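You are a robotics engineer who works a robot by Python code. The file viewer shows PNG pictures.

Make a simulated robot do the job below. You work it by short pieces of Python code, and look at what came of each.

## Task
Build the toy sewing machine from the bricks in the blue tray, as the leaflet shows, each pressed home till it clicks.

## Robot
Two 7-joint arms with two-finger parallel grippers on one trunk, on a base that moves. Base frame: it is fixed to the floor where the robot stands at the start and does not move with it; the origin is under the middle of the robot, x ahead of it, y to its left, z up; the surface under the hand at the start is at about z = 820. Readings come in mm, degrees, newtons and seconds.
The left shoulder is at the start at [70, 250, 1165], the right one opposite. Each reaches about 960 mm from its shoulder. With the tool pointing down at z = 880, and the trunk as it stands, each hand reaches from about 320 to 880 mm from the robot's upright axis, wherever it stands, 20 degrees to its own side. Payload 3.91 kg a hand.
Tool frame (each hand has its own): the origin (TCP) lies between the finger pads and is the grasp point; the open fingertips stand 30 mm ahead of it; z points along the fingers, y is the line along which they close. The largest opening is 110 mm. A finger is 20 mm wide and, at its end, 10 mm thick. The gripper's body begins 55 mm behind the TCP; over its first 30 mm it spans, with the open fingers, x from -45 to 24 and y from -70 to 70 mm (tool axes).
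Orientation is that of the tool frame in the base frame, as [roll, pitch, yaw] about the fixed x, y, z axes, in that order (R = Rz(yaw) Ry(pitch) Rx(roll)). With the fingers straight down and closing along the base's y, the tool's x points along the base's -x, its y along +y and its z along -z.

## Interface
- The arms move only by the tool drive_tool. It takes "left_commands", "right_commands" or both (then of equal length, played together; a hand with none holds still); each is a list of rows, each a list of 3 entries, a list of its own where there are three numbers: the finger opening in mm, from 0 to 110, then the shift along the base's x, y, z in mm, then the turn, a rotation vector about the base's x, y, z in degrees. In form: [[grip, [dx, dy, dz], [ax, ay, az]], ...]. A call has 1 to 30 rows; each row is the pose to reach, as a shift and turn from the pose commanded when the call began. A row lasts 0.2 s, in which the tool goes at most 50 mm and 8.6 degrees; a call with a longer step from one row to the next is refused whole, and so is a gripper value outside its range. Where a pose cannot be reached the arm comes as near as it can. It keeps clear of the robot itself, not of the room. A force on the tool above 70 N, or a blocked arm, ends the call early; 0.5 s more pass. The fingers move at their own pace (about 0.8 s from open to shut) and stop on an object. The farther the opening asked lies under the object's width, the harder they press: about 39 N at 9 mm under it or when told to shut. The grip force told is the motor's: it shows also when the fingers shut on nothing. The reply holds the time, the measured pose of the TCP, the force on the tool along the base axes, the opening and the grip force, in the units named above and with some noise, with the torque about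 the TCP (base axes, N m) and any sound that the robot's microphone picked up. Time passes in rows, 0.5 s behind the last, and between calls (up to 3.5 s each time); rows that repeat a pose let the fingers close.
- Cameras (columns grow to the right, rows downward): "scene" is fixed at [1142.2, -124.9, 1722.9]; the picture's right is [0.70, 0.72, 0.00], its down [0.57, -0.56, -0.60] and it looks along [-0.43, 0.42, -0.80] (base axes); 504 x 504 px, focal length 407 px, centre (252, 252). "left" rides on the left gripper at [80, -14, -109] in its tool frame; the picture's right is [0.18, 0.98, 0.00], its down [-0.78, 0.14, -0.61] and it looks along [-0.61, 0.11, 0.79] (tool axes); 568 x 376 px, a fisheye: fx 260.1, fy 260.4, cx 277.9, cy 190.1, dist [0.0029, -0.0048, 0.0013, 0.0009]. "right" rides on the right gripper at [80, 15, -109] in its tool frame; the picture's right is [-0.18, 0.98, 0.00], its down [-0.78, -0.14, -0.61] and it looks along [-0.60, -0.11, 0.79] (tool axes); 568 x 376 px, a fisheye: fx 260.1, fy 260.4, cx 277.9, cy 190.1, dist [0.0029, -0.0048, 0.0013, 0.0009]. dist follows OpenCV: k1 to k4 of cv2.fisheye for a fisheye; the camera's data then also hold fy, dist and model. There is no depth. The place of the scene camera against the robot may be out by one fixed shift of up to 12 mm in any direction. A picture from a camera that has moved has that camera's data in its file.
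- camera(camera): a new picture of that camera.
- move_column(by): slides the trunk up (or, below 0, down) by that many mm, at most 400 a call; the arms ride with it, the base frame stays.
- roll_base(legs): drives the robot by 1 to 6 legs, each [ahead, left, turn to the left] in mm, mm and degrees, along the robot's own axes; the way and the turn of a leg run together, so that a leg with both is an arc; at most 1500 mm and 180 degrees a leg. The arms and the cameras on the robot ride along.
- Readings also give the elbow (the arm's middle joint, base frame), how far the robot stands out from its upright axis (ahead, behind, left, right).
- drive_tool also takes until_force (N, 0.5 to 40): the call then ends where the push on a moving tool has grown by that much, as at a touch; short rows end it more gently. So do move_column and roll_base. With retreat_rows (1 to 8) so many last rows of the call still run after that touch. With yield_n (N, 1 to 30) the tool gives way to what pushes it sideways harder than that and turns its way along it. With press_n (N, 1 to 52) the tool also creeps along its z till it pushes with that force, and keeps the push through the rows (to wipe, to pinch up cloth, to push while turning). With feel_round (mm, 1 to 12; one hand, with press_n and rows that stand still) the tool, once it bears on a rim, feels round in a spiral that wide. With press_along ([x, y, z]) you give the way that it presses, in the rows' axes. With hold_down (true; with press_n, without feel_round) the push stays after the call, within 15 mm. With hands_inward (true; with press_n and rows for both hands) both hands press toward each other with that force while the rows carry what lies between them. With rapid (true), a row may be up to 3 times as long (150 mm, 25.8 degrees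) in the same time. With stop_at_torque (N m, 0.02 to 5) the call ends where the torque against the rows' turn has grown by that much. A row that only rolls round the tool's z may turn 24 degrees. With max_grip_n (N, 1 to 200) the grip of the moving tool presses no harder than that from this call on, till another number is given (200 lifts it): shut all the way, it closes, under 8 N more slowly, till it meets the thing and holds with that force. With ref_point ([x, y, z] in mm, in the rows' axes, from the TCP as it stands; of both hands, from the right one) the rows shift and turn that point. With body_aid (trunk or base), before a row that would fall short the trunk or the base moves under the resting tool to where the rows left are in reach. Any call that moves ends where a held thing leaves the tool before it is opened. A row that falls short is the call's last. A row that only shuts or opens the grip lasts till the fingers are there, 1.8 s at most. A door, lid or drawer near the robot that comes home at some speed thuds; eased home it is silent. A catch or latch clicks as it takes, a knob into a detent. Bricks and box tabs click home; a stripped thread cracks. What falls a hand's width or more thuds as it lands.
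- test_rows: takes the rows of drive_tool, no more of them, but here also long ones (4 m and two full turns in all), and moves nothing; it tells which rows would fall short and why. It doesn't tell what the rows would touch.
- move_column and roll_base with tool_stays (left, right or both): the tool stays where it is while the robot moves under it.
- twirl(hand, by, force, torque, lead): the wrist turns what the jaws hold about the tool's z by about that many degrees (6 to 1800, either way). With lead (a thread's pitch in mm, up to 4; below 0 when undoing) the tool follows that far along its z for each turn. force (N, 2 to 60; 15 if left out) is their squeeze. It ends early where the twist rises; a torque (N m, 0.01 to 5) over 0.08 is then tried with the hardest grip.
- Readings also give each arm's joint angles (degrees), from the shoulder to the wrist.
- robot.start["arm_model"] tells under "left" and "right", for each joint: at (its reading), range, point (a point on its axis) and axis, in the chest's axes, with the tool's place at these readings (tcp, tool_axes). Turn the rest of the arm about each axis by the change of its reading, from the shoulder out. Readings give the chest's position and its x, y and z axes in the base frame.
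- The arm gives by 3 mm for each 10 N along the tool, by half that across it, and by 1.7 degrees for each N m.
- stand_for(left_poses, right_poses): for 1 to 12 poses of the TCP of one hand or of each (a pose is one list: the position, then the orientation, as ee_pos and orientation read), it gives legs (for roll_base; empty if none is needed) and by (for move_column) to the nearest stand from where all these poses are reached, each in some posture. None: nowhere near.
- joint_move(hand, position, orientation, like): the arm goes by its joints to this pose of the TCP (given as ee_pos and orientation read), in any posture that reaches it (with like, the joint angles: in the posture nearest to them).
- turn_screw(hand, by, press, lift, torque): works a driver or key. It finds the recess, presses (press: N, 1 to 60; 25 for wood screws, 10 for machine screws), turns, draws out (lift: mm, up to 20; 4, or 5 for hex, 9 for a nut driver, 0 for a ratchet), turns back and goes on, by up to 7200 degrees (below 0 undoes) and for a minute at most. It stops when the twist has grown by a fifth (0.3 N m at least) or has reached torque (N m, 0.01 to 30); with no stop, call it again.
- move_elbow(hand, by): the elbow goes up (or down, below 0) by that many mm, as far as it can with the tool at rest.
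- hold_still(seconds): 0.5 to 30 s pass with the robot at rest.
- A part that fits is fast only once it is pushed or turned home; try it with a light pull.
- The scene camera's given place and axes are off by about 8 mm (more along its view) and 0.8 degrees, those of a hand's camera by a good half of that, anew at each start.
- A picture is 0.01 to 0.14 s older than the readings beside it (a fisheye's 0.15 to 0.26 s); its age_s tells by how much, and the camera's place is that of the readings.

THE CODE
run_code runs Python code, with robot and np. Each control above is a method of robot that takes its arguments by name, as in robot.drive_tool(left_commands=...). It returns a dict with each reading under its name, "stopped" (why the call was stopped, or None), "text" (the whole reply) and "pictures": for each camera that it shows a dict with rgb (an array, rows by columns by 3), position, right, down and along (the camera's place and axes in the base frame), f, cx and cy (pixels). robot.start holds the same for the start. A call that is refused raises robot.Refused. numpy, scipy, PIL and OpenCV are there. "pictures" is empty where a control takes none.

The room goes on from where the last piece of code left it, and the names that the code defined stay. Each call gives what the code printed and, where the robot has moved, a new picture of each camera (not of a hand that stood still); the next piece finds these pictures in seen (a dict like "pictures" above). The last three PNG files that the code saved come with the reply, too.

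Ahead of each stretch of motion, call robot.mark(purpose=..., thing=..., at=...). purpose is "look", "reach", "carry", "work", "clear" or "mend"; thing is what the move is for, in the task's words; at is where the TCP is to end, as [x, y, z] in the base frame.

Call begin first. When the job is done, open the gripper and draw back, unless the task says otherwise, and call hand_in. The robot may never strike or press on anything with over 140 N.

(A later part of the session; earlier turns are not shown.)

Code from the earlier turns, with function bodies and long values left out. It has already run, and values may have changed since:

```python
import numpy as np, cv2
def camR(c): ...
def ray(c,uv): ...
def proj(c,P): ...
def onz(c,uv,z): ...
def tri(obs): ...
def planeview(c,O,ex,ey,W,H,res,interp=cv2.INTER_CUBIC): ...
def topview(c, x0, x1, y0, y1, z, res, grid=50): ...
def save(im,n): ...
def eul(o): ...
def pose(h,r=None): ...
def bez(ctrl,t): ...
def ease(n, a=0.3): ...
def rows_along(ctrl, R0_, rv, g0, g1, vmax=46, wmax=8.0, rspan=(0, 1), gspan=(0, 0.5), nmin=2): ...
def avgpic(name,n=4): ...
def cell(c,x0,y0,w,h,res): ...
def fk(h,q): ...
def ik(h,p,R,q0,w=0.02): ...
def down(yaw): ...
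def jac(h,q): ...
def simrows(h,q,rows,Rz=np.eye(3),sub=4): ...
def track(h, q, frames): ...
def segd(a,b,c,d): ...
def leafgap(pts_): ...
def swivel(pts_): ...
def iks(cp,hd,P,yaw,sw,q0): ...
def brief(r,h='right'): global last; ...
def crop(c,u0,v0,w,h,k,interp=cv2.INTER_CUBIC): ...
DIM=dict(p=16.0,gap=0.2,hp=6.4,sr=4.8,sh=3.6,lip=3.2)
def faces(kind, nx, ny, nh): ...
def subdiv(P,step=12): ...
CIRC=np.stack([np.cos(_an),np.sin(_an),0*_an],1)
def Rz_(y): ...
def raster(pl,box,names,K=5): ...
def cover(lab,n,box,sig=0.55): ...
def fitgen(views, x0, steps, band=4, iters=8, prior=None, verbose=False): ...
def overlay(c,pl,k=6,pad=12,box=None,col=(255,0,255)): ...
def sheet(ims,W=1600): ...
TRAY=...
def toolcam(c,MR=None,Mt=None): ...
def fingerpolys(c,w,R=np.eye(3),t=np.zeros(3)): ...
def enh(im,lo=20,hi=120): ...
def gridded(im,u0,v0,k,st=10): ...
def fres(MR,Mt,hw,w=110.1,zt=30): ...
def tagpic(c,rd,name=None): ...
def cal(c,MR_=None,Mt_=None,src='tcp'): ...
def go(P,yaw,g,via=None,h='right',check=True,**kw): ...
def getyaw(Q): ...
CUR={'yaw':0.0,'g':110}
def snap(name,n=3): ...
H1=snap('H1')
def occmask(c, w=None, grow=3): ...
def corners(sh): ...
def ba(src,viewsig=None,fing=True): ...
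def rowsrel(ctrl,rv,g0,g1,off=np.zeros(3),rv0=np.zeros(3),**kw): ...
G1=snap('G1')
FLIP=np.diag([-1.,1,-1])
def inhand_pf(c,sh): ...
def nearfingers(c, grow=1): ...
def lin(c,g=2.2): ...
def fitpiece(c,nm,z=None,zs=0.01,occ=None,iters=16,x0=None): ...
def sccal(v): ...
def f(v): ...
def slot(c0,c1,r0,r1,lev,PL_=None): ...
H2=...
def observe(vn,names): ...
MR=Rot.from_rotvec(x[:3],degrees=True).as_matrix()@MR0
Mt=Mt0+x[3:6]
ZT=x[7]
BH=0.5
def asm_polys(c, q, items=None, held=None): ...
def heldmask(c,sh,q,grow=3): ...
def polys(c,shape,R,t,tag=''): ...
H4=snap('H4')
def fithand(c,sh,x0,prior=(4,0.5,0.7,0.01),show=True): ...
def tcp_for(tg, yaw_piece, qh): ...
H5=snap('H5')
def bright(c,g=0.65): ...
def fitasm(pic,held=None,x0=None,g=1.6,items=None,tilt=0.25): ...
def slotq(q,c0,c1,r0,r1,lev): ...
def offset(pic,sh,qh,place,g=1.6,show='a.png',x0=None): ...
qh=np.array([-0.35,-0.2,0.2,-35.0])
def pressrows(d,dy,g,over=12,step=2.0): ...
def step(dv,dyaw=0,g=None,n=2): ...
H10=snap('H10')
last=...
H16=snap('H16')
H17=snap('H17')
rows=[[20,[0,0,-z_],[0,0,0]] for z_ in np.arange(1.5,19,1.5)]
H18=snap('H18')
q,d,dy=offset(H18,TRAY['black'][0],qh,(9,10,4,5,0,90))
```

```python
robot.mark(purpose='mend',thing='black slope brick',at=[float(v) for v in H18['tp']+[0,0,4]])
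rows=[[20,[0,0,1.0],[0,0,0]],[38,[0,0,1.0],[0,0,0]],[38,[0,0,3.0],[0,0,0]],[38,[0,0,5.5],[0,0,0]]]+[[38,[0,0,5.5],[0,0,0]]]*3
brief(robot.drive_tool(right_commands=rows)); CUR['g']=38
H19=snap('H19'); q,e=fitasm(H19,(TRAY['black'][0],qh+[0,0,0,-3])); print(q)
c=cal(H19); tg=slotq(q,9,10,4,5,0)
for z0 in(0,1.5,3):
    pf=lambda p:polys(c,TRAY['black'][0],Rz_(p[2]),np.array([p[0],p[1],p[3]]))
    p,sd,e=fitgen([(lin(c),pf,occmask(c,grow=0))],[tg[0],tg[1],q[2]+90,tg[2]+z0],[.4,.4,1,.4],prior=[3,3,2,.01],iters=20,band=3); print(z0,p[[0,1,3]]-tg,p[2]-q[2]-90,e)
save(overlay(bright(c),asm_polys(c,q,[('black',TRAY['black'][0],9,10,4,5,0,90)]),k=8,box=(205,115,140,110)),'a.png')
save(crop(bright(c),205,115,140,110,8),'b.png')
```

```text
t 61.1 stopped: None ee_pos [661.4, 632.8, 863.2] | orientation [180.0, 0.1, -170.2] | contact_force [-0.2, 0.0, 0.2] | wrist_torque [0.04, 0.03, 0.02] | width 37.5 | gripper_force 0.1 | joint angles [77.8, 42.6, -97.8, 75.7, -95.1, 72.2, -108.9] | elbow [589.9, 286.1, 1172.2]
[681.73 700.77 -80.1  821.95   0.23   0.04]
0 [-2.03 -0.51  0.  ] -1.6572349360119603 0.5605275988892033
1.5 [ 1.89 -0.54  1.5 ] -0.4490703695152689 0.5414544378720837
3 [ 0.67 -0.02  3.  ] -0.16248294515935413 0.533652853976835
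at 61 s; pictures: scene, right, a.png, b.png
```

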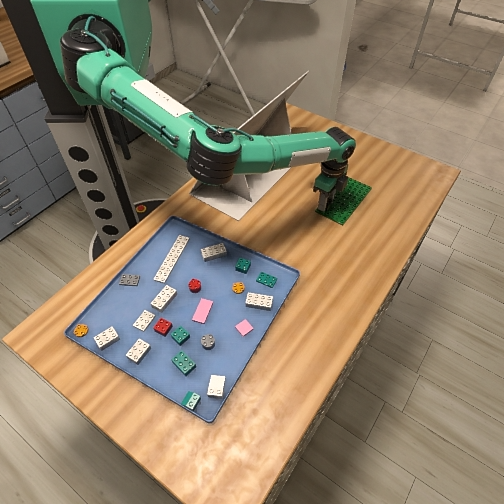

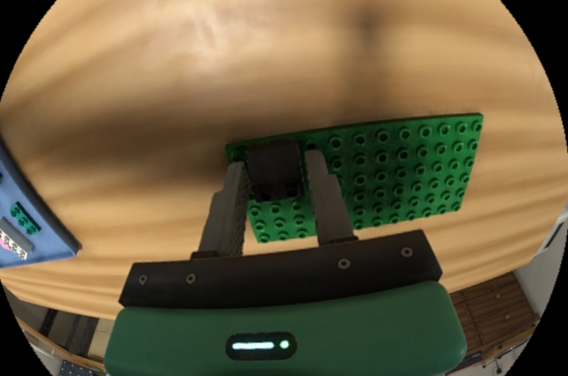

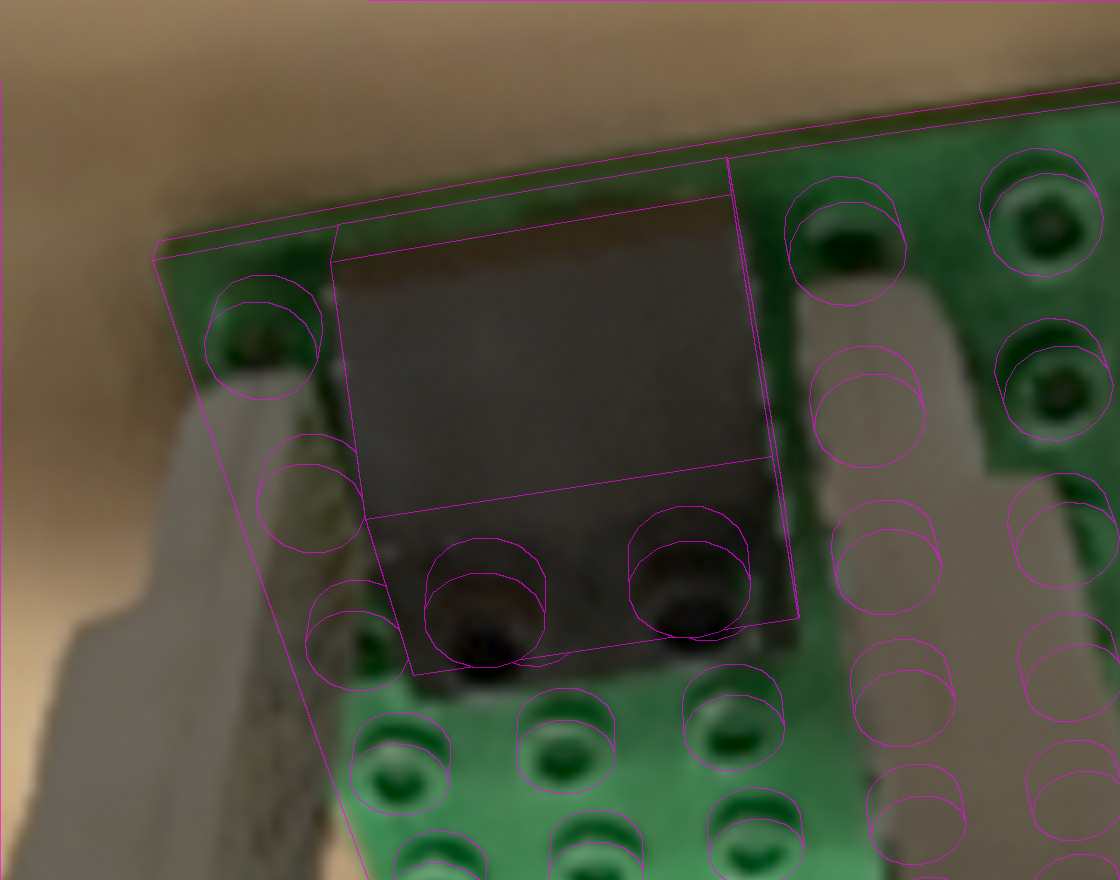

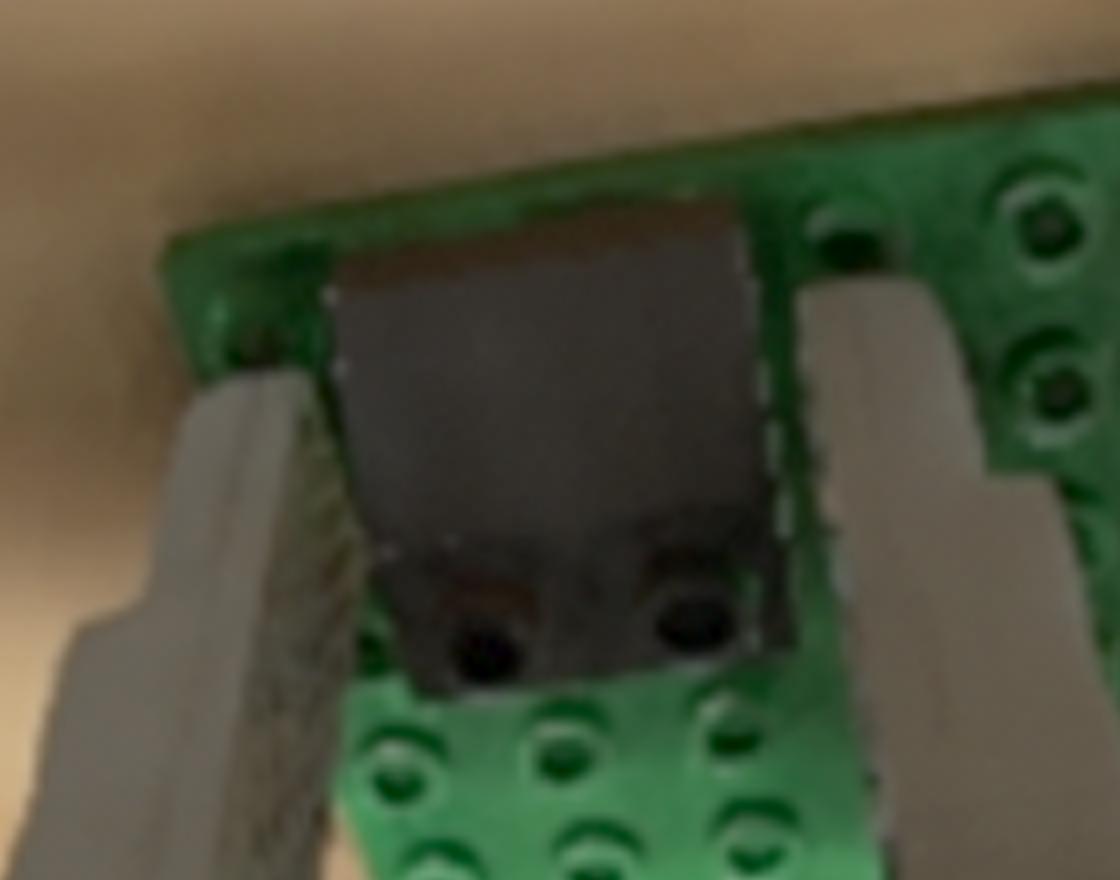

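```python
PL=q[:4].copy()
robot.mark(purpose='work',thing='black slope brick',at=[float(v) for v in H19['tp']-[0,0,3]])
rows=[[20,[0,0,0],[0,0,0]]]+[[20,[0,0,-z_],[0,0,0]] for z_ in np.arange(1.5,13,1.5)]+[[20,[0,0,-12],[0,0,0]]]*2
brief(robot.drive_tool(right_commands=rows)); CUR['g']=20
qh2=np.array([-0.35,-0.2,0.2,-38.8])
H20=snap('H20'); qh2=fithand(H20,TRAY['black'][0],qh2)[0]; print(qh2); q,d,dy=offset(H20,TRAY['black'][0],qh2,(9,10,4,5,0,90))
```

```text
t 63.7 stopped: None ee_pos [663.1, 631.7, 861.5] | orientation [179.9, 0.1, -170.2] | contact_force [-0.9, -2.9, 19.0] | wrist_torque [-0.1, 0.1, 0.06] | width 30.7 | gripper_force 38.9 | joint angles [77.3, 42.2, -97.7, 74.7, -95.1, 71.8, -109.5] | elbow [583.3, 289.3, 1167.9]
   >> heard: click
[  0.77  -0.67  -0.24 -38.8 ]
plate [683.16 699.61 -80.19 823.96   0.16   0.03] e 7.4 | to go [-1.49 -0.15  1.14] turn 0.25
at 64 s; pictures: scene, right, a.png
```

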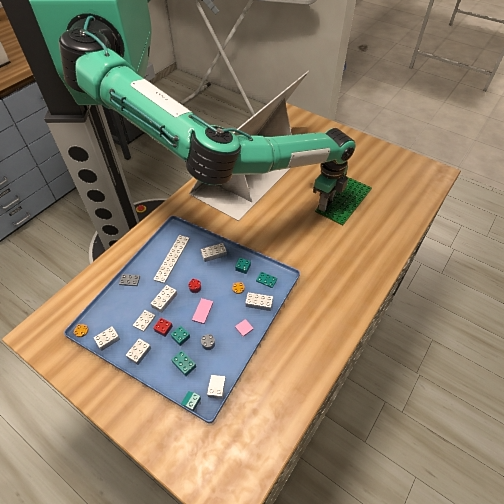

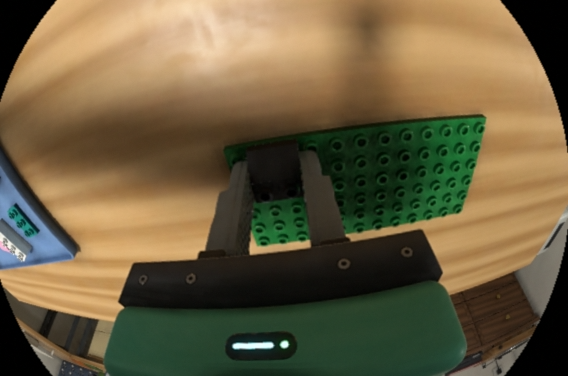

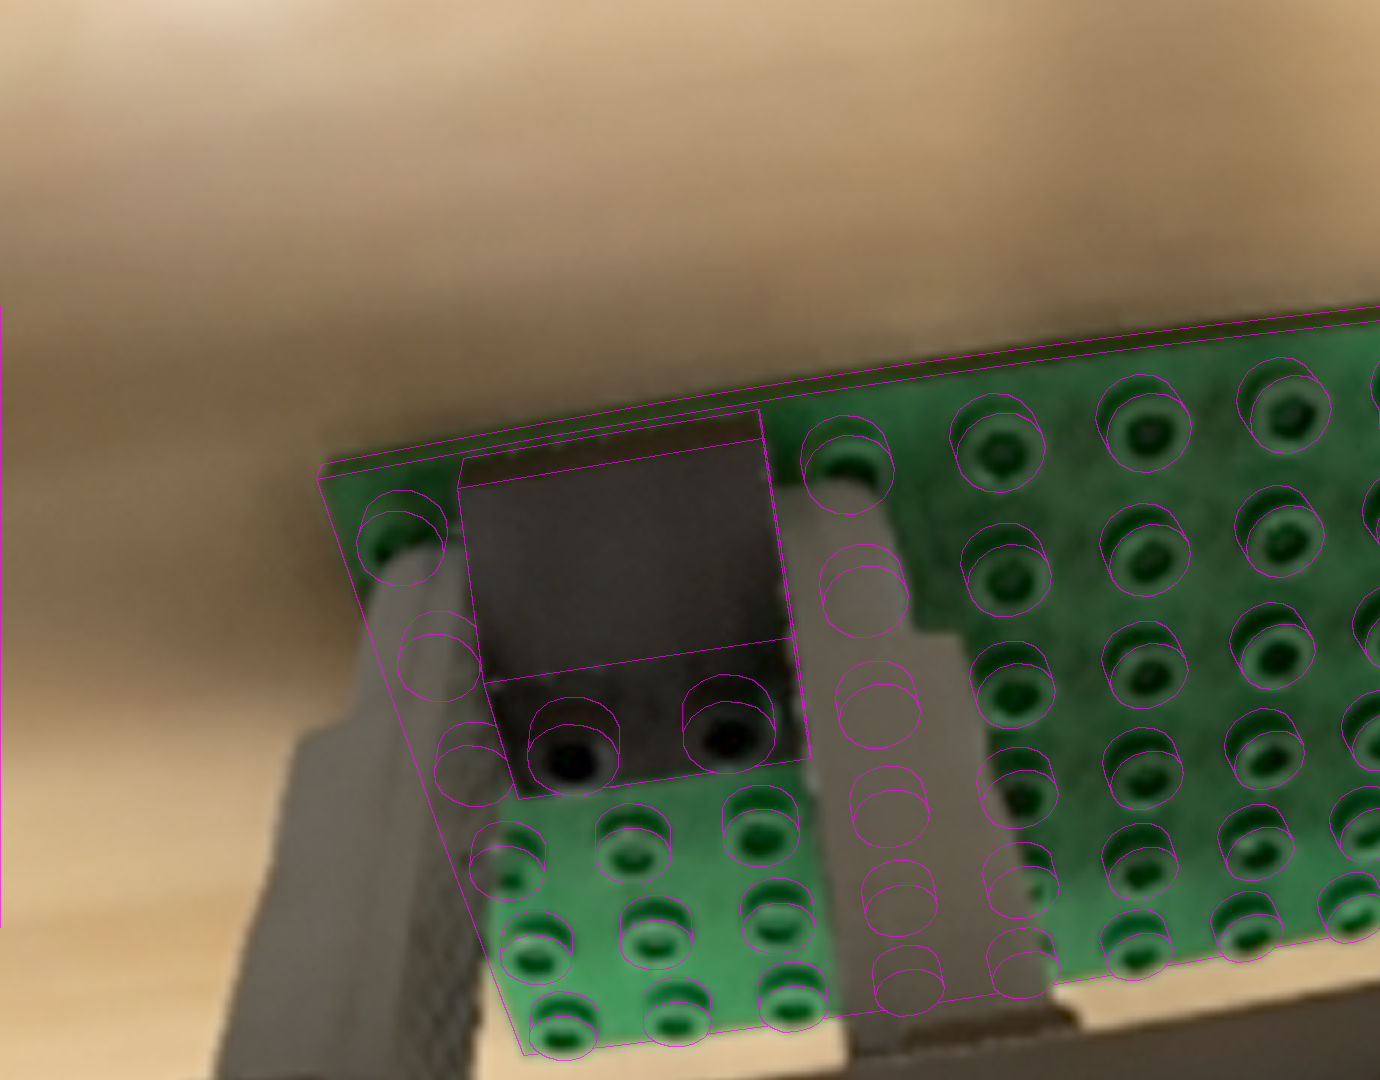

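```python
Mt=Mt+[0,0,-4.0]; ZT+=4.0; PL=q[:4].copy(); PL[3]+=4; TIPV=26.0   # tips look 26 mm long in the picture, and touch at 30
def occmask(c,w=None,grow=3):
    w=c['w'] if w is None else w; ct=toolcam(c,MR,Mt); m=np.zeros(c['rgb'].shape[:2],np.uint8)
    for s_ in(1,-1):
        for (z0,z1,th) in((TIPV,1,10),(8,-59,17)):
            P=np.array([[x,s_*(w/2+y),z] for x in(-10,10) for y in(0,th) for z in np.linspace(z0,z1,6)])
            cv2.fillConvexPoly(m,cv2.convexHull(np.round(proj(ct,P)).astype(np.int32)),1)
    cv2.fillPoly(m,[np.array([[100,300],[128,260],[280,250],[420,230],[445,220],[480,375],[90,375]])],1)
    m=cv2.dilate(m,np.ones((2*grow+1,2*grow+1),np.uint8)) if grow else m
    yy,xx=np.mgrid[:376,:568]; m[np.hypot(xx-284,yy-188)>283]=1
    return m>0
DIM['hd']=4.5
def polys(c,shape,R,t,tag=''):
    F,st,h=faces(*shape); out=[]; cl=R.T@(c['position']-t)
    for P,n,nm in F:
        if np.dot(n,cl-P[0])>0: out.append((proj(c,subdiv(P)@R.T+t),tag+nm))
    if st:
        st=np.array(st); st=st[np.argsort(-np.linalg.norm(st-cl[:2],axis=1))]
        C0=np.c_[st,np.full(len(st),h)][:,None,:]; B=C0+CIRC[None]*DIM['sr']; up=np.array([0,0,DIM['sh']]); Hh=C0+CIRC[None]*DIM['hole']+up
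        ub=proj(c,B@R.T+t); ut=proj(c,(B+up)@R.T+t); ui=proj(c,Hh@R.T+t); uj=proj(c,(Hh-[0,0,DIM['hd']])@R.T+t)
        for a,b,d,e in zip(ub,ut,ui,uj):
            out.append((cv2.convexHull(np.r_[a,b].astype(np.float32))[:,0].astype(float),tag+'ss')); out.append((b,tag+'sr')); out.append((d,tag+'st'))
            ar,it=cv2.intersectConvexConvex(d.astype(np.float32),e.astype(np.float32))
            if it is not None and len(it)>2: out.append((it[:,0].astype(float),tag+'bst'))
    return out
def fitgen(views,x0,steps,band=4,iters=8,prior=None,verbose=False,gs=7,keep=None):
    # picture = smooth background * cover0 + smooth gain * sum(face colour * cover)
    x=np.array(x0,float); steps=np.array(steps,float); Gb=lambda a,s_:cv2.GaussianBlur(a.astype(np.float32),(0,0),s_)
    for it in range(iters):
        Js=[];rs=[]
        for c,pf,occ in views:
            pl=pf(x); al=np.concatenate([p for p,_ in pl]); lo=np.maximum(np.floor(al.min(0))-band-3,0).astype(int); hi=np.minimum(np.ceil(al.max(0))+band+3,[c['rgb'].shape[1]-1,c['rgb'].shape[0]-1]).astype(int)
            box=(lo[0],lo[1],hi[0]-lo[0]+1,hi[1]-lo[1]+1); names=['bg']; labs=[raster(pl,box,names)]
            for k in range(len(x)):
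                for sg in(1,-1):
                    d=x.copy(); d[k]+=sg*steps[k]; labs.append(raster(pf(d),box,names))
            n=len(names); C=[cover(l,n,box,0.65) for l in labs]; C0=C[0]
            m=cv2.dilate((C0[...,0]<0.5).astype(np.uint8),cv2.getStructuringElement(cv2.MORPH_ELLIPSE,(2*band+1,2*band+1)))>0
            I=c['rgb'][lo[1]:hi[1]+1,lo[0]:hi[0]+1].astype(np.float32); ok=np.ones(m.shape,bool) if occ is None else ~occ[lo[1]:hi[1]+1,lo[0]:hi[0]+1]; m&=ok
            wb=((C0[...,0]>0.97)&m).astype(np.float32); BG=(Gb(I*wb[...,None],2.5)+1e-3*Gb(I*wb[...,None],10)+1e-7*I.mean((0,1)))/(Gb(wb,2.5)+1e-3*Gb(wb,10)+1e-7)[...,None]
            nz=np.sqrt(Gb(I.mean(2),2.0)+4.0)     # noise grows with brightness
            gain=np.ones(m.shape,np.float32); w=(m/nz).astype(np.float32); Y=I-BG*C0[...,:1]
            grp=[nm.split('_')[0] if '_' in nm else '' for nm in names[1:]]
            for _ in range(4):
                A=(C0[...,1:]*(gain*w)[...,None])[m]; col=np.linalg.solve(A.T@A+1e-4*np.eye(n-1),A.T@(Y*w[...,None])[m]); M=C0[...,1:]@col
                if _<3:
                    mm=(M*M).sum(2)*w*w; num=Gb((M*Y).sum(2)*w*w,gs); den=Gb(mm,gs); eps=0.02*den[m].mean(); gain=np.clip((num+eps)/(den+eps),0.15,5)
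                res=Y-M*gain[...,None]; e=np.linalg.norm(res,axis=2)/nz
                w=(m/nz/np.sqrt(1+(e/max(2.5*np.median(e[m]),0.3))**2)).astype(np.float32)
            def dM(k):
                D=(C[1+2*k]-C[2+2*k])/(2*steps[k]); return (((D[...,1:]@col)*gain[...,None]+D[...,:1]*BG)*w[...,None])[m]
            J=np.stack([dM(k) for k in range(len(x))],-1); A=(C0[...,1:]*(gain*w)[...,None])[m]
            G=np.linalg.solve(A.T@A+1e-4*np.eye(n-1),A.T@J.reshape(len(A),-1)); J=J-(A@G).reshape(J.shape)
            rw=(res*w[...,None])[m]; sg=np.sqrt(np.mean(rw**2))*3
            Js.append(J.reshape(-1,len(x))/sg); rs.append(rw.ravel()/sg)
            if keep is not None: keep.update(I=I,M=M*gain[...,None]+BG*C0[...,:1],m=m)
        J=np.concatenate(Js).astype(float); r_=np.concatenate(rs).astype(float); H=J.T@J; g=J.T@r_
        if prior is not None:
            W=np.diag(1/np.array(prior,float)**2); H=H+W; g=g+W@(np.array(x0)-x)
        dx=np.linalg.solve(H+1e-9*np.eye(len(x)),g)*1.3; x=x+dx
        if verbose: print(it,x,sg/3)
        if np.all(np.abs(dx)<0.04*steps): break
    return x,np.sqrt(np.diag(np.linalg.inv(H+1e-9*np.eye(len(x))))),sg/3
qb=np.array([-0.35,-0.2,0.2,-31.0]); views=[]
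for pic in(H4,H5,H16):
    c=cal(pic); occ=occmask(c,grow=2)|heldmask(c,TRAY['black'][0],qb)
    x0={id(H4):[683.7,696.6,-78,826.7],id(H5):[682.3,699.4,-78,826.9],id(H16):[680.8,699.6,-80,828.2]}[id(pic)]
    def pf(p):
        global BH
        old=dict(DIM); ob=BH; DIM.update(sh=p[6],sr=p[7],hole=p[8],hd=p[9],gap=p[10]); BH=p[11]/6.4; o=asm_polys(c,p[:6]); DIM.update(old); BH=ob; return o
    K={}
    p,sd,e=fitgen([(lin(c),pf,occ)],np.r_[x0,0,0,4.5,4.65,2.9,4.5,0.2,5.0],[.6,.6,.4,.6,.7,.5,.6,.3,.3,.8,.4,.8],prior=[9,9,5,5,1,1,2,1,1,3,1,3],iters=25,keep=K); print(p,e)
up=lambda a:cv2.resize((255*(np.clip(a,0,255)/255)**0.33).astype(np.uint8),None,fx=5,fy=5,interpolation=cv2.INTER_CUBIC)
save(np.vstack([up(K['I']),up(K['M']*K['m'][...,None])]),'a.png')
```

```text
[683.88 696.82 -78.1  827.16  -0.01  -0.13   4.41   4.71   2.97   3.06   0.2    5.84] 0.29525983698245833
[682.56 699.46 -78.05 827.37  -0.06  -0.05   4.32   4.65   3.01   3.17   0.2    5.82] 0.32532611450414456
[681.12 699.69 -80.04 828.59   0.02   0.02   4.23   4.65   2.99   3.02   0.17   5.89] 0.2822975112148365
at 64 s; pictures: a.png
```

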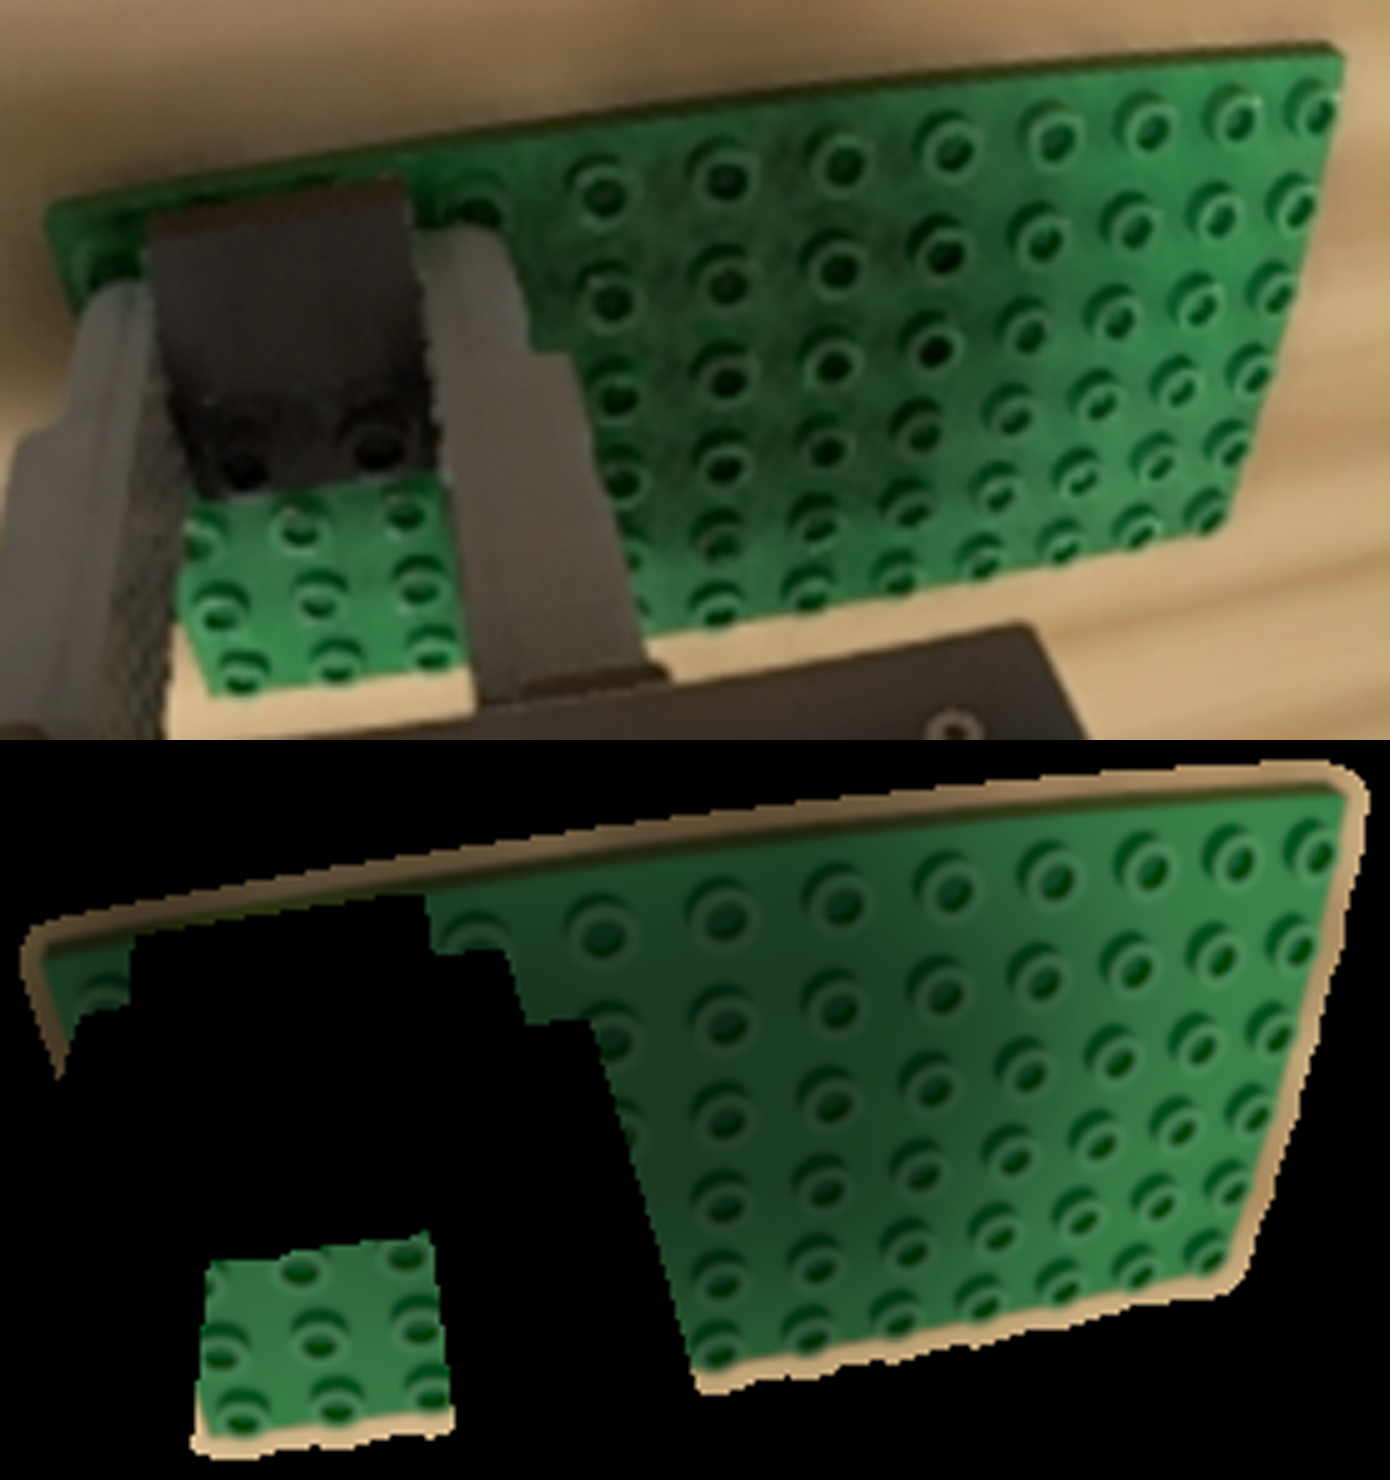

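```python
DIM.update(sh=4.35,sr=4.67,hole=3.0,hd=3.1); BH=6.1/6.4
def fitasm(pic,held=None,x0=None,g=2.2,items=None,tilt=0.25):
    c=cal(pic); occ=occmask(c,grow=2)
    if held is not None: occ=occ|heldmask(c,*held)
    x0=np.r_[PL[:4] if x0 is None else x0[:4],0,0]
    q,sd,e=fitgen([(lin(c,g),lambda q:asm_polys(c,q,items),occ)],x0,[.6,.6,.4,.6,.7,.5],prior=[9,9,5,5,tilt*.3,tilt*.3],iters=20)
    return q,e
def offset(pic,sh,qh,place,g=2.2,show='a.png',x0=None):
    c0,c1,r0,r1,lev,ya=place
    q,e=fitasm(pic,(sh,qh),g=g,x0=x0); tg=slotq(q,c0,c1,r0,r1,lev)
    hp=pic['tp']+pic['tQ'].apply(FLIP@np.array([qh[0],qh[1],qh[3]])); hy=getyaw(pic['tQ'])+qh[2]
    d=tg-hp; dy=(q[2]+ya-hy+45)%90-45; dl=Rz_(-getyaw(pic['tQ']))@d
    print('plate',q,'e %.2f'%e,'| to go',d,'(fwd %.2f left %.2f) turn %.2f'%(dl[0],dl[1],dy))
    if show:
        c=cal(pic); ce=bright(c); box=(170,60,230,190)
        pa=asm_polys(c,q); ph=inhand_pf(pic,sh)(qh)
        save(overlay(ce,pa+[(u,'H'+n) for u,n in ph],k=5,box=box),show)
    return q,d,dy
shb=TRAY['black'][0]
for pic in(G1,H2,H4,H5,H16): print(fithand(pic,shb,[-.5,0,0,-31.0]),fithand(pic,shb,[-.5,0,0,-31.0],(4,.5,.7,3))[0])
c=cal(G1); print([fitpiece(c,n,zs=3,occ=occmask(c),x0=np.array(TRAY[n][1:])+[0,1,0])[0] for n in('long','gplate','gold2')],G1['tp'])
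print('seated',fithand(H20,shb,[0,0,0,-33.4]),fithand(H20,shb,[0,0,0,-33.4],(4,.5,.7,3)))
q,d,dy=offset(H20,shb,fithand(H20,shb,[0,0,0,-33.4])[0],(9,10,4,5,0,90))
qb=fithand(H2,shb,[-.5,0,0,-31.0])[0]
for pic,x0 in((H10,[682.5,700.8,-79.4,828]),(H16,[681,699.6,-80,828.4]),(H17,[679.8,699.5,-80.2,827])): offset(pic,shb,qb,(9,10,4,5,0,90),show=None,x0=x0)
def pf(p):
    old=dict(DIM); DIM.update(lip=p[4],hp=p[5],gap=p[6]); o=polys(c,shb,Rz_(p[2]),np.array([p[0],p[1],p[3]])); DIM.update(old); return o
c=cal(H1); print(fitgen([(lin(c),pf,None)],[504,3,23,823.4,6.4,6.4,.2],[.5,.5,1,.5,.6,.2,.3],prior=[5,5,5,.01,3,1,1],iters=25))
```

```text
(array([ -0.2 ,  -0.56,   0.44, -30.99]), np.float64(0.23216821048866307)) [ -0.53  -0.44   0.4  -30.5 ]
(array([ -0.31,  -0.48,   0.56, -31.  ]), np.float64(0.08720529172197883)) [ -0.39  -0.47   0.59 -30.84]
(array([ -0.39,  -0.61,   0.61, -31.  ]), np.float64(0.07084529470327376)) [ -0.23  -0.66   0.63 -31.2 ]
(array([ -0.34,  -0.61,   0.14, -31.  ]), np.float64(0.06057371800753412)) [  0.15  -0.7    0.29 -31.64]
(array([ -0.32,  -0.57,   0.03, -31.  ]), np.float64(0.05426483963604024)) [  0.09  -0.6    0.23 -31.51]
[array([499.19, 182.56, 117.08, 824.89]), array([478.5 ,  59.34,  40.79, 824.59]), array([ 521.49, -107.07,   37.12,  824.04])] [504.4   3.7 854.9]
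seated (array([ -0.02,  -0.57,  -0.27, -33.4 ]), np.float64(0.06191564230090019)) (array([  1.07,  -0.78,  -0.19, -34.75]), np.float64(0.06016440716904125))
plate [683.51 699.7  -80.19 828.23  -0.06   0.03] e 0.32 | to go [-0.35 -0.03  0.13] (fwd -0.35 left 0.03) turn 0.28
plate [682.84 700.85 -79.37 828.14  -0.03   0.05] e 0.33 | to go [-0.62  1.6  -3.3 ] (fwd -0.34 left 1.68) turn 0.37
plate [681.15 699.71 -80.04 828.51   0.     0.01] e 0.28 | to go [ 0.07  0.26 -4.01] (fwd 0.11 left 0.24) turn -0.41
plate [680.09 699.48 -80.17 826.96  -0.02   0.06] e 0.32 | to go [-0.83 -0.18 -2.4 ] (fwd -0.85 left -0.04) turn -0.53
(array([501.87,   2.73,  23.3 , 823.4 ,  10.24,   7.6 ,   0.61]), array([0.06, 0.02, 0.07, 0.01, 0.15, 0.05, 0.02]), np.float64(0.2682211928828117))
at 64 s; pictures: a.png
```

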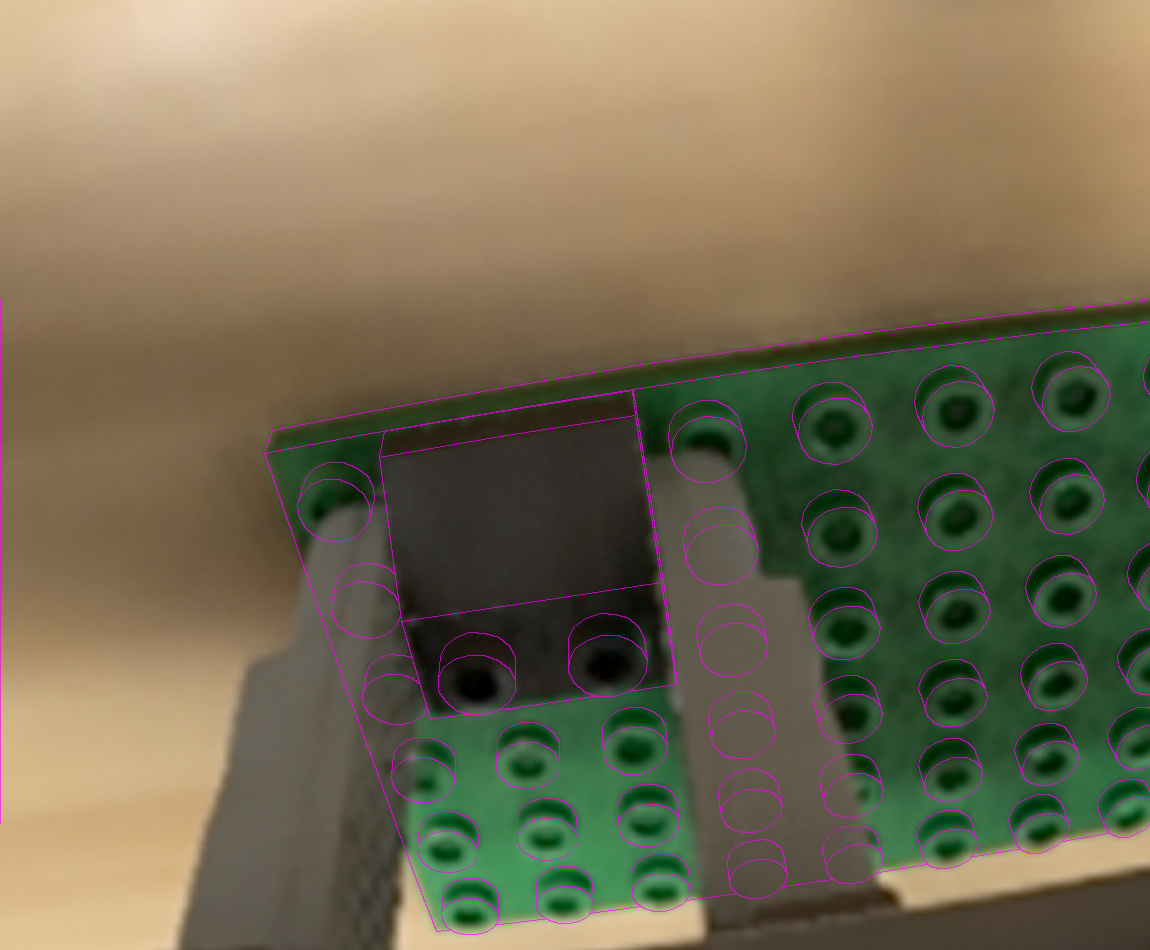

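```python
Mt=Mt+[0,0.55,0]; ZT=824.2
BUILT=[('black',shb,9,10,4,5,0,90)]
CMD={'p':np.array([662.3,632.2,852.4]),'Q':down(9.8),'yaw':9.8,'g':20}
PL=np.array([682.9,700.6,-80.15,827.6])
LOG=[]
def run(steps,**kw):
    # steps: list of (opening, absolute position, absolute rotation, unwrapped yaw)
    rows=[[float(g),[float(v) for v in P-CMD['p']],[float(v) for v in (Q*CMD['Q'].inv()).as_rotvec(degrees=True)]] for g,P,Q,y in steps]
    r=robot.drive_tool(right_commands=rows,**kw); brief(r)
    g,P,Q,y=steps[-1]
    if r['stopped'] is None: CMD.update(p=np.array(P,float),Q=Q,yaw=y,g=g)
    else:
        p,Qm=pose('right'); CMD.update(p=p,Q=Qm,yaw=y+(getyaw(Qm)-y+180)%360-180,g=g); print('!!! stopped, commanded pose re-anchored')
    LOG.append((CMD['p'].copy(),np.array(r['right_ee_pos']),r['right_contact_force']))
    return r
def st(g,P,yaw,Q=None): return (g,np.array(P,float),down(yaw) if Q is None else Q,yaw)
def arc(p0,p1,h0,h1,y0,y1,g0,g1,vmax=46,rspan=(0.1,0.88),gspan=(0.1,0.6),mid=None):
    p0=np.array(p0,float);p1=np.array(p1,float); z=np.array([0,0,1.])
    ctrl=[p0,p0+z*h0*.55,p0+z*h0]+([] if mid is None else [np.array(mid,float)])+[p1+z*h1,p1+z*h1*.55,p1]
    rows=rows_along(ctrl,None,[0,0,y1-y0],g0,g1,vmax=vmax,rspan=rspan,gspan=gspan)
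    return [st(g,p0+d,y0+a[2]) for g,d,a in rows]
def obstacles(skip=()):
    pts=[]
    def add(sh,t,ya):
        a,b=sh[1]*8,sh[2]*8; g=np.array([[x,y] for x in np.arange(-a,a+.1,4) for y in np.arange(-b,b+.1,4)])
        if sh[0]=='round': g=g[np.hypot(*g.T)<=16.1]
        pts.append(np.c_[g@Rz_(ya)[:2,:2].T+t[:2],np.full(len(g),t[2]+sh[3]*6.4+(0 if sh[0]=='tile' else 4.4))])
    used=[b[0] for b in BUILT]
    for n,(sh,x,y,ya) in TRAY.items():
        if n not in used and n not in skip and n!='base': add(sh,np.array([x,y,ZT]),ya)
    for nm,sh,c0,c1,r0,r1,lev,ya in BUILT:
        if nm not in skip: add(sh,slot(c0,c1,r0,r1,lev),PL[2]+ya)
    return np.concatenate(pts)
def clearance(steps,held=None,skip=(),start=None):
    # smallest gap of the fingers (and the held piece) to pieces, per row
    O_=obstacles(skip); out=[]; prev=start or (CMD['g'],CMD['p'],None,CMD['yaw'])
    for s_ in steps:
        best=99
        for t in(0.25,0.5,0.75,1):
            P=prev[1]*(1-t)+s_[1]*t; ya=prev[3]*(1-t)+s_[3]*t; g=max(prev[0]*(1-t)+s_[0]*t,31.6 if held else 0); L=(O_-P)@Rz_(ya)
            boxes=[([-10,sg*g/2,-30],[10,sg*(g/2+10),0]) for sg in(1,-1)]+[([-10,sg*g/2,-8],[10,sg*(g/2+17),60]) for sg in(1,-1)]
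            if held: sh,qh_=held; boxes.append(([qh_[0]-sh[1]*8,-16,qh_[3]],[qh_[0]+sh[1]*8,16,0]))
            for a,b in boxes:
                lo=np.minimum(a,b);hi=np.maximum(a,b); D=np.maximum(np.maximum(lo-L,L-hi),0); D[:,2]=np.maximum(lo[2]-L[:,2],0); best=min(best,np.linalg.norm(D,axis=1).min())
        out.append(int(best)); prev=s_
    return out
def snap(name,n=3):
    c=tagpic(avgpic('right',n),last,name); c['rp']=c['tp']; c['tp']=CMD['p'].copy(); return c
def armgap():
    Rz=Rz_(last['robot x, y, heading'][2]); pts_=fk('right',last['right_joint angles'])[2]@Rz.T+last['chest position']
    print('   elbow swivel %.0f, arm axis to leaflet top %.0f'%(swivel(pts_),leafgap(pts_)))
sh,x_,y_,ya=TRAY['pink4']; ty=ya-180; hov=np.array([x_,y_,ZT+56])
p1=CMD['p']+[0,0,10]
steps=[st(20,CMD['p']+[0,0,5],9.8),st(20,p1,9.8),st(40,p1,9.8)]+arc(p1,hov,85,50,9.8,ty,40,46); steps+=[steps[-1]]*2
print(len(steps),clearance(steps))
robot.mark(purpose='clear',thing='black slope brick',at=[float(v) for v in p1])
run(steps[:3])
robot.mark(purpose='reach',thing='long pink tile',at=[float(x_),float(y_),ZT+31.5])
run(steps[3:]); armgap()
A=snap('A_pink4')
```

```text
22 [0, 0, 0, 3, 1, 4, 18, 30, 60, 99, 75, 49, 45, 43, 43, 39, 33, 32, 26, 20, 20, 20]
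t 64.7 stopped: None ee_pos [662.0, 631.8, 862.2] | orientation [180.0, 0.0, -170.2] | contact_force [-0.3, 0.3, -0.3] | wrist_torque [-0.03, 0.0, 0.0] | width 40.0 | gripper_force 0.0 | joint angles [77.6, 42.7, -97.7, 75.8, -95.2, 72.1, -108.9] | elbow [583.5, 284.4, 1168.6]
t 69.2 stopped: None ee_pos [682.9, 138.2, 879.2] | orientation [180.0, -0.1, 119.0] | contact_force [0.0, 0.3, 0.2] | wrist_torque [-0.03, -0.02, 0.0] | width 45.6 | gripper_force 0.1 | joint angles [75.4, 101.8, -104.5, 99.4, -91.8, 61.0, -75.0] | elbow [432.6, -71.5, 1249.7]
   elbow swivel 22, arm axis to leaflet top 334
at 69 s; pictures: scene, right
```

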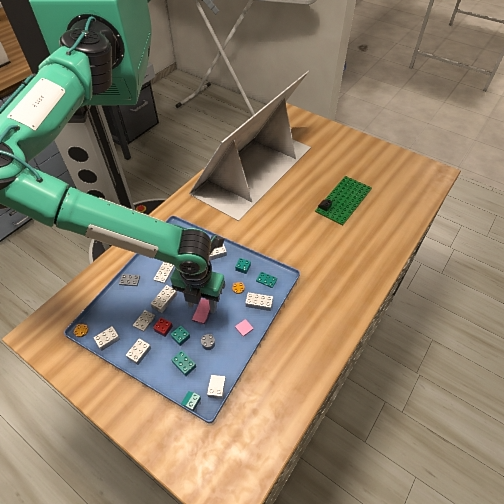

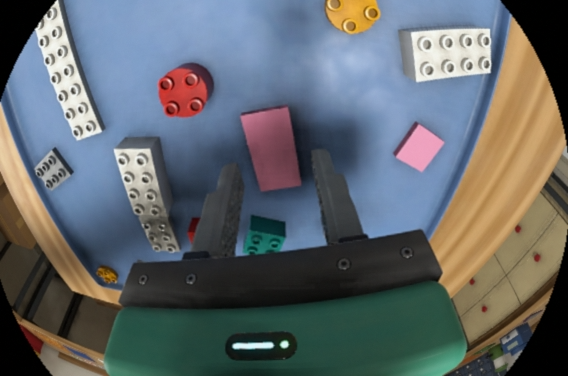

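```python
def visible(c,occ,maxd=230):
    used=[b[0] for b in BUILT]; out=[]
    for n,(sh,x,y,ya) in TRAY.items():
        if n in used or n=='base' or n==HELD.get('n'): continue
        W=corners(sh)@Rz_(ya).T+[x,y,ZT]; uv=np.round(proj(c,np.r_[W,[W.mean(0)]])).astype(int)
        if (uv<3).any() or (uv[:,0]>564).any() or (uv[:,1]>372).any(): continue
        dist=np.linalg.norm(W.mean(0)-c['position'])
        if occ[uv[:,1],uv[:,0]].sum()==0 and dist<maxd: out.append((dist,n))
    return [n for _,n in sorted(out)]
HELD={}
def trayz(pic,extra=None,maxn=4,maxd=235):
    c=cal(pic); occ=occmask(c,grow=1)
    if extra is not None: occ=occ|extra
    zs=[];ws=[];ims=[]
    for n in visible(c,occ,maxd)[:maxn]:
        sh,x,y,ya=TRAY[n]; pf=lambda p:polys(c,sh,Rz_(p[2]),np.array([p[0],p[1],p[3]]))
        p,sd,e=fitgen([(lin(c),pf,occ)],[x,y,ya,ZT],[.5,.5,1,.5],prior=[9,9,20,3],iters=20)
        print('   ',n,p,'shift',p[:3]-[x,y,ya],'sd %.2f e %.2f'%(sd[3],e)); zs.append(p[3]); ws.append(1/(sd[3]**2+0.15**2)); ims.append(overlay(c,pf(p),k=5,pad=5))
    return (np.average(zs,weights=ws) if zs else ZT),ims
def lookpiece(pic,n):
    z,ims=trayz(pic); c=cal(pic); p,e,im=fitpiece(c,n,z=z,occ=occmask(c,grow=1)); print('floor %.2f'%z,n,p,'e %.2f'%e)
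    save(sheet([im]+ims),'a.png'); return p
p=lookpiece(A,'pink4')
```

```text
rround [614.9  166.13  21.85 826.59] shift [-1.39 -0.78 -0.73] sd 0.06 e 0.73
    pink4 [681.64 135.41 118.81 825.4 ] shift [-1.83 -1.38 -0.05] sd 0.08 e 0.42
    w4c [762.72 252.08  34.94 826.21] shift [-2.33 -1.7  -0.13] sd 0.03 e 0.70
    w4b [589.93  86.65 104.87 826.34] shift [-1.72 -0.93 -0.06] sd 0.05 e 0.76
floor 826.16 pink4 [681.59 135.78 118.85 826.16] e 0.43
at 69 s; pictures: a.png
```

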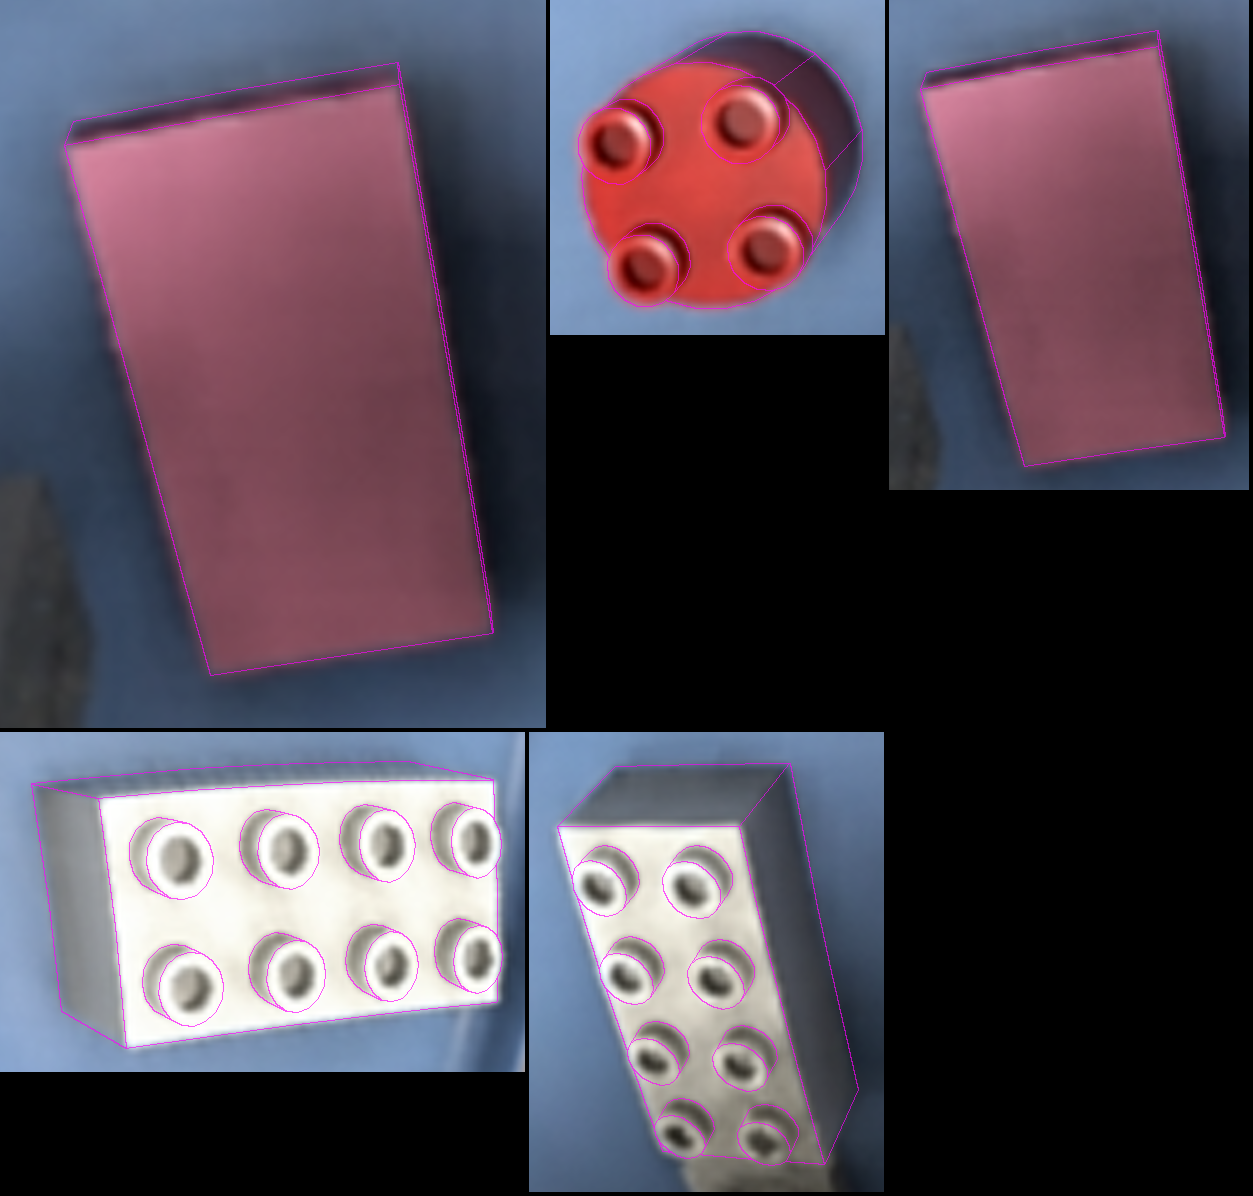

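```python
def grasp(n,p,zin,dx=0.0,yaw=None,thing=None):
    # p: x,y,yaw,z of the piece (commanded space). Finger middle dx along the tool's forward from the piece's middle.
    sh=TRAY[n][0]; per=90 if sh[1]==sh[2] and sh[0]!='slope' else 180
    err=getyaw(pose('right')[1])-CMD['yaw']; err=(err+180)%360-180
    if yaw is None: yaw=CMD['yaw']+(p[2]-err-CMD['yaw']+per/2)%per-per/2
    G=np.r_[p[:2]+Rz_(yaw)[:2,0]*dx,p[3]+zin]; p0=CMD['p']
    rows=rows_along([p0,np.r_[G[:2],p0[2]-0.25*(p0[2]-G[2])],np.r_[G[:2],p0[2]-0.5*(p0[2]-G[2])],G],None,[0,0,yaw-CMD['yaw']],CMD['g'],CMD['g'],vmax=11,rspan=(0,0.6))
    steps=[st(g,p0+d,CMD['yaw']+a[2]) for g,d,a in rows]; print('gaps',clearance(steps,skip=(n,)))
    steps+=[steps[-1],st(20,G,yaw),st(20,G,yaw)]
    run(steps); pic=snap('G_'+n)
    ya0=((p[2]-yaw+per/2)%per-per/2) if sh[0]=='round' else round((p[2]-yaw)/per)*per if sh[0]=='slope' else 0
    q0=np.array([-dx,0,ya0,-zin]); HELD.update(n=n,sh=sh)
    z,ims=trayz(pic,extra=heldmask(pic,sh,q0)); q0[3]=z-CMD['p'][2]
    pr=(4,.5,8 if sh[0]=='round' else .7,0.01); qh_,e=fithand(pic,sh,q0,pr); qf=fithand(pic,sh,qh_,pr[:3]+(3,))[0]
    print('in hand',qh_,'e %.2f'%e,'height free',qf); HELD['q']=qh_
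    save(sheet([overlay(bright(pic),inhand_pf(pic,sh)(qh_),k=6,pad=22)]+ims),'a.png'); return pic
p[3]=826.0
Gp=grasp('pink4',p,31.8)
```

```text
gaps [34, 33, 33]
t 70.9 stopped: None ee_pos [680.1, 136.0, 856.4] | orientation [-179.9, -0.2, 119.0] | contact_force [0.7, -0.2, -1.0] | wrist_torque [0.01, -0.03, 0.02] | width 30.4 | gripper_force 39.0 | joint angles [73.8, 100.6, -106.5, 98.4, -91.8, 57.6, -74.8] | elbow [438.6, -66.7, 1246.6]
    rround [616.85 166.04  21.75 825.16] shift [ 0.57 -0.86 -0.83] sd 0.05 e 0.70
    w4c [764.55 251.85  34.97 824.43] shift [-0.5  -1.93 -0.09] sd 0.03 e 0.76
    w4b [591.73  86.24 105.1  824.55] shift [ 0.08 -1.33  0.17] sd 0.05 e 0.74
    pink2 [789.69 177.28  -5.54 823.31] shift [ 0.26 -1.68  0.19] sd 0.05 e 0.25
in hand [  1.37   0.01  -0.25 -33.43] e 0.48 height free [  1.42  -0.01  -0.26 -33.47]
at 71 s; pictures: scene, right, a.png
```

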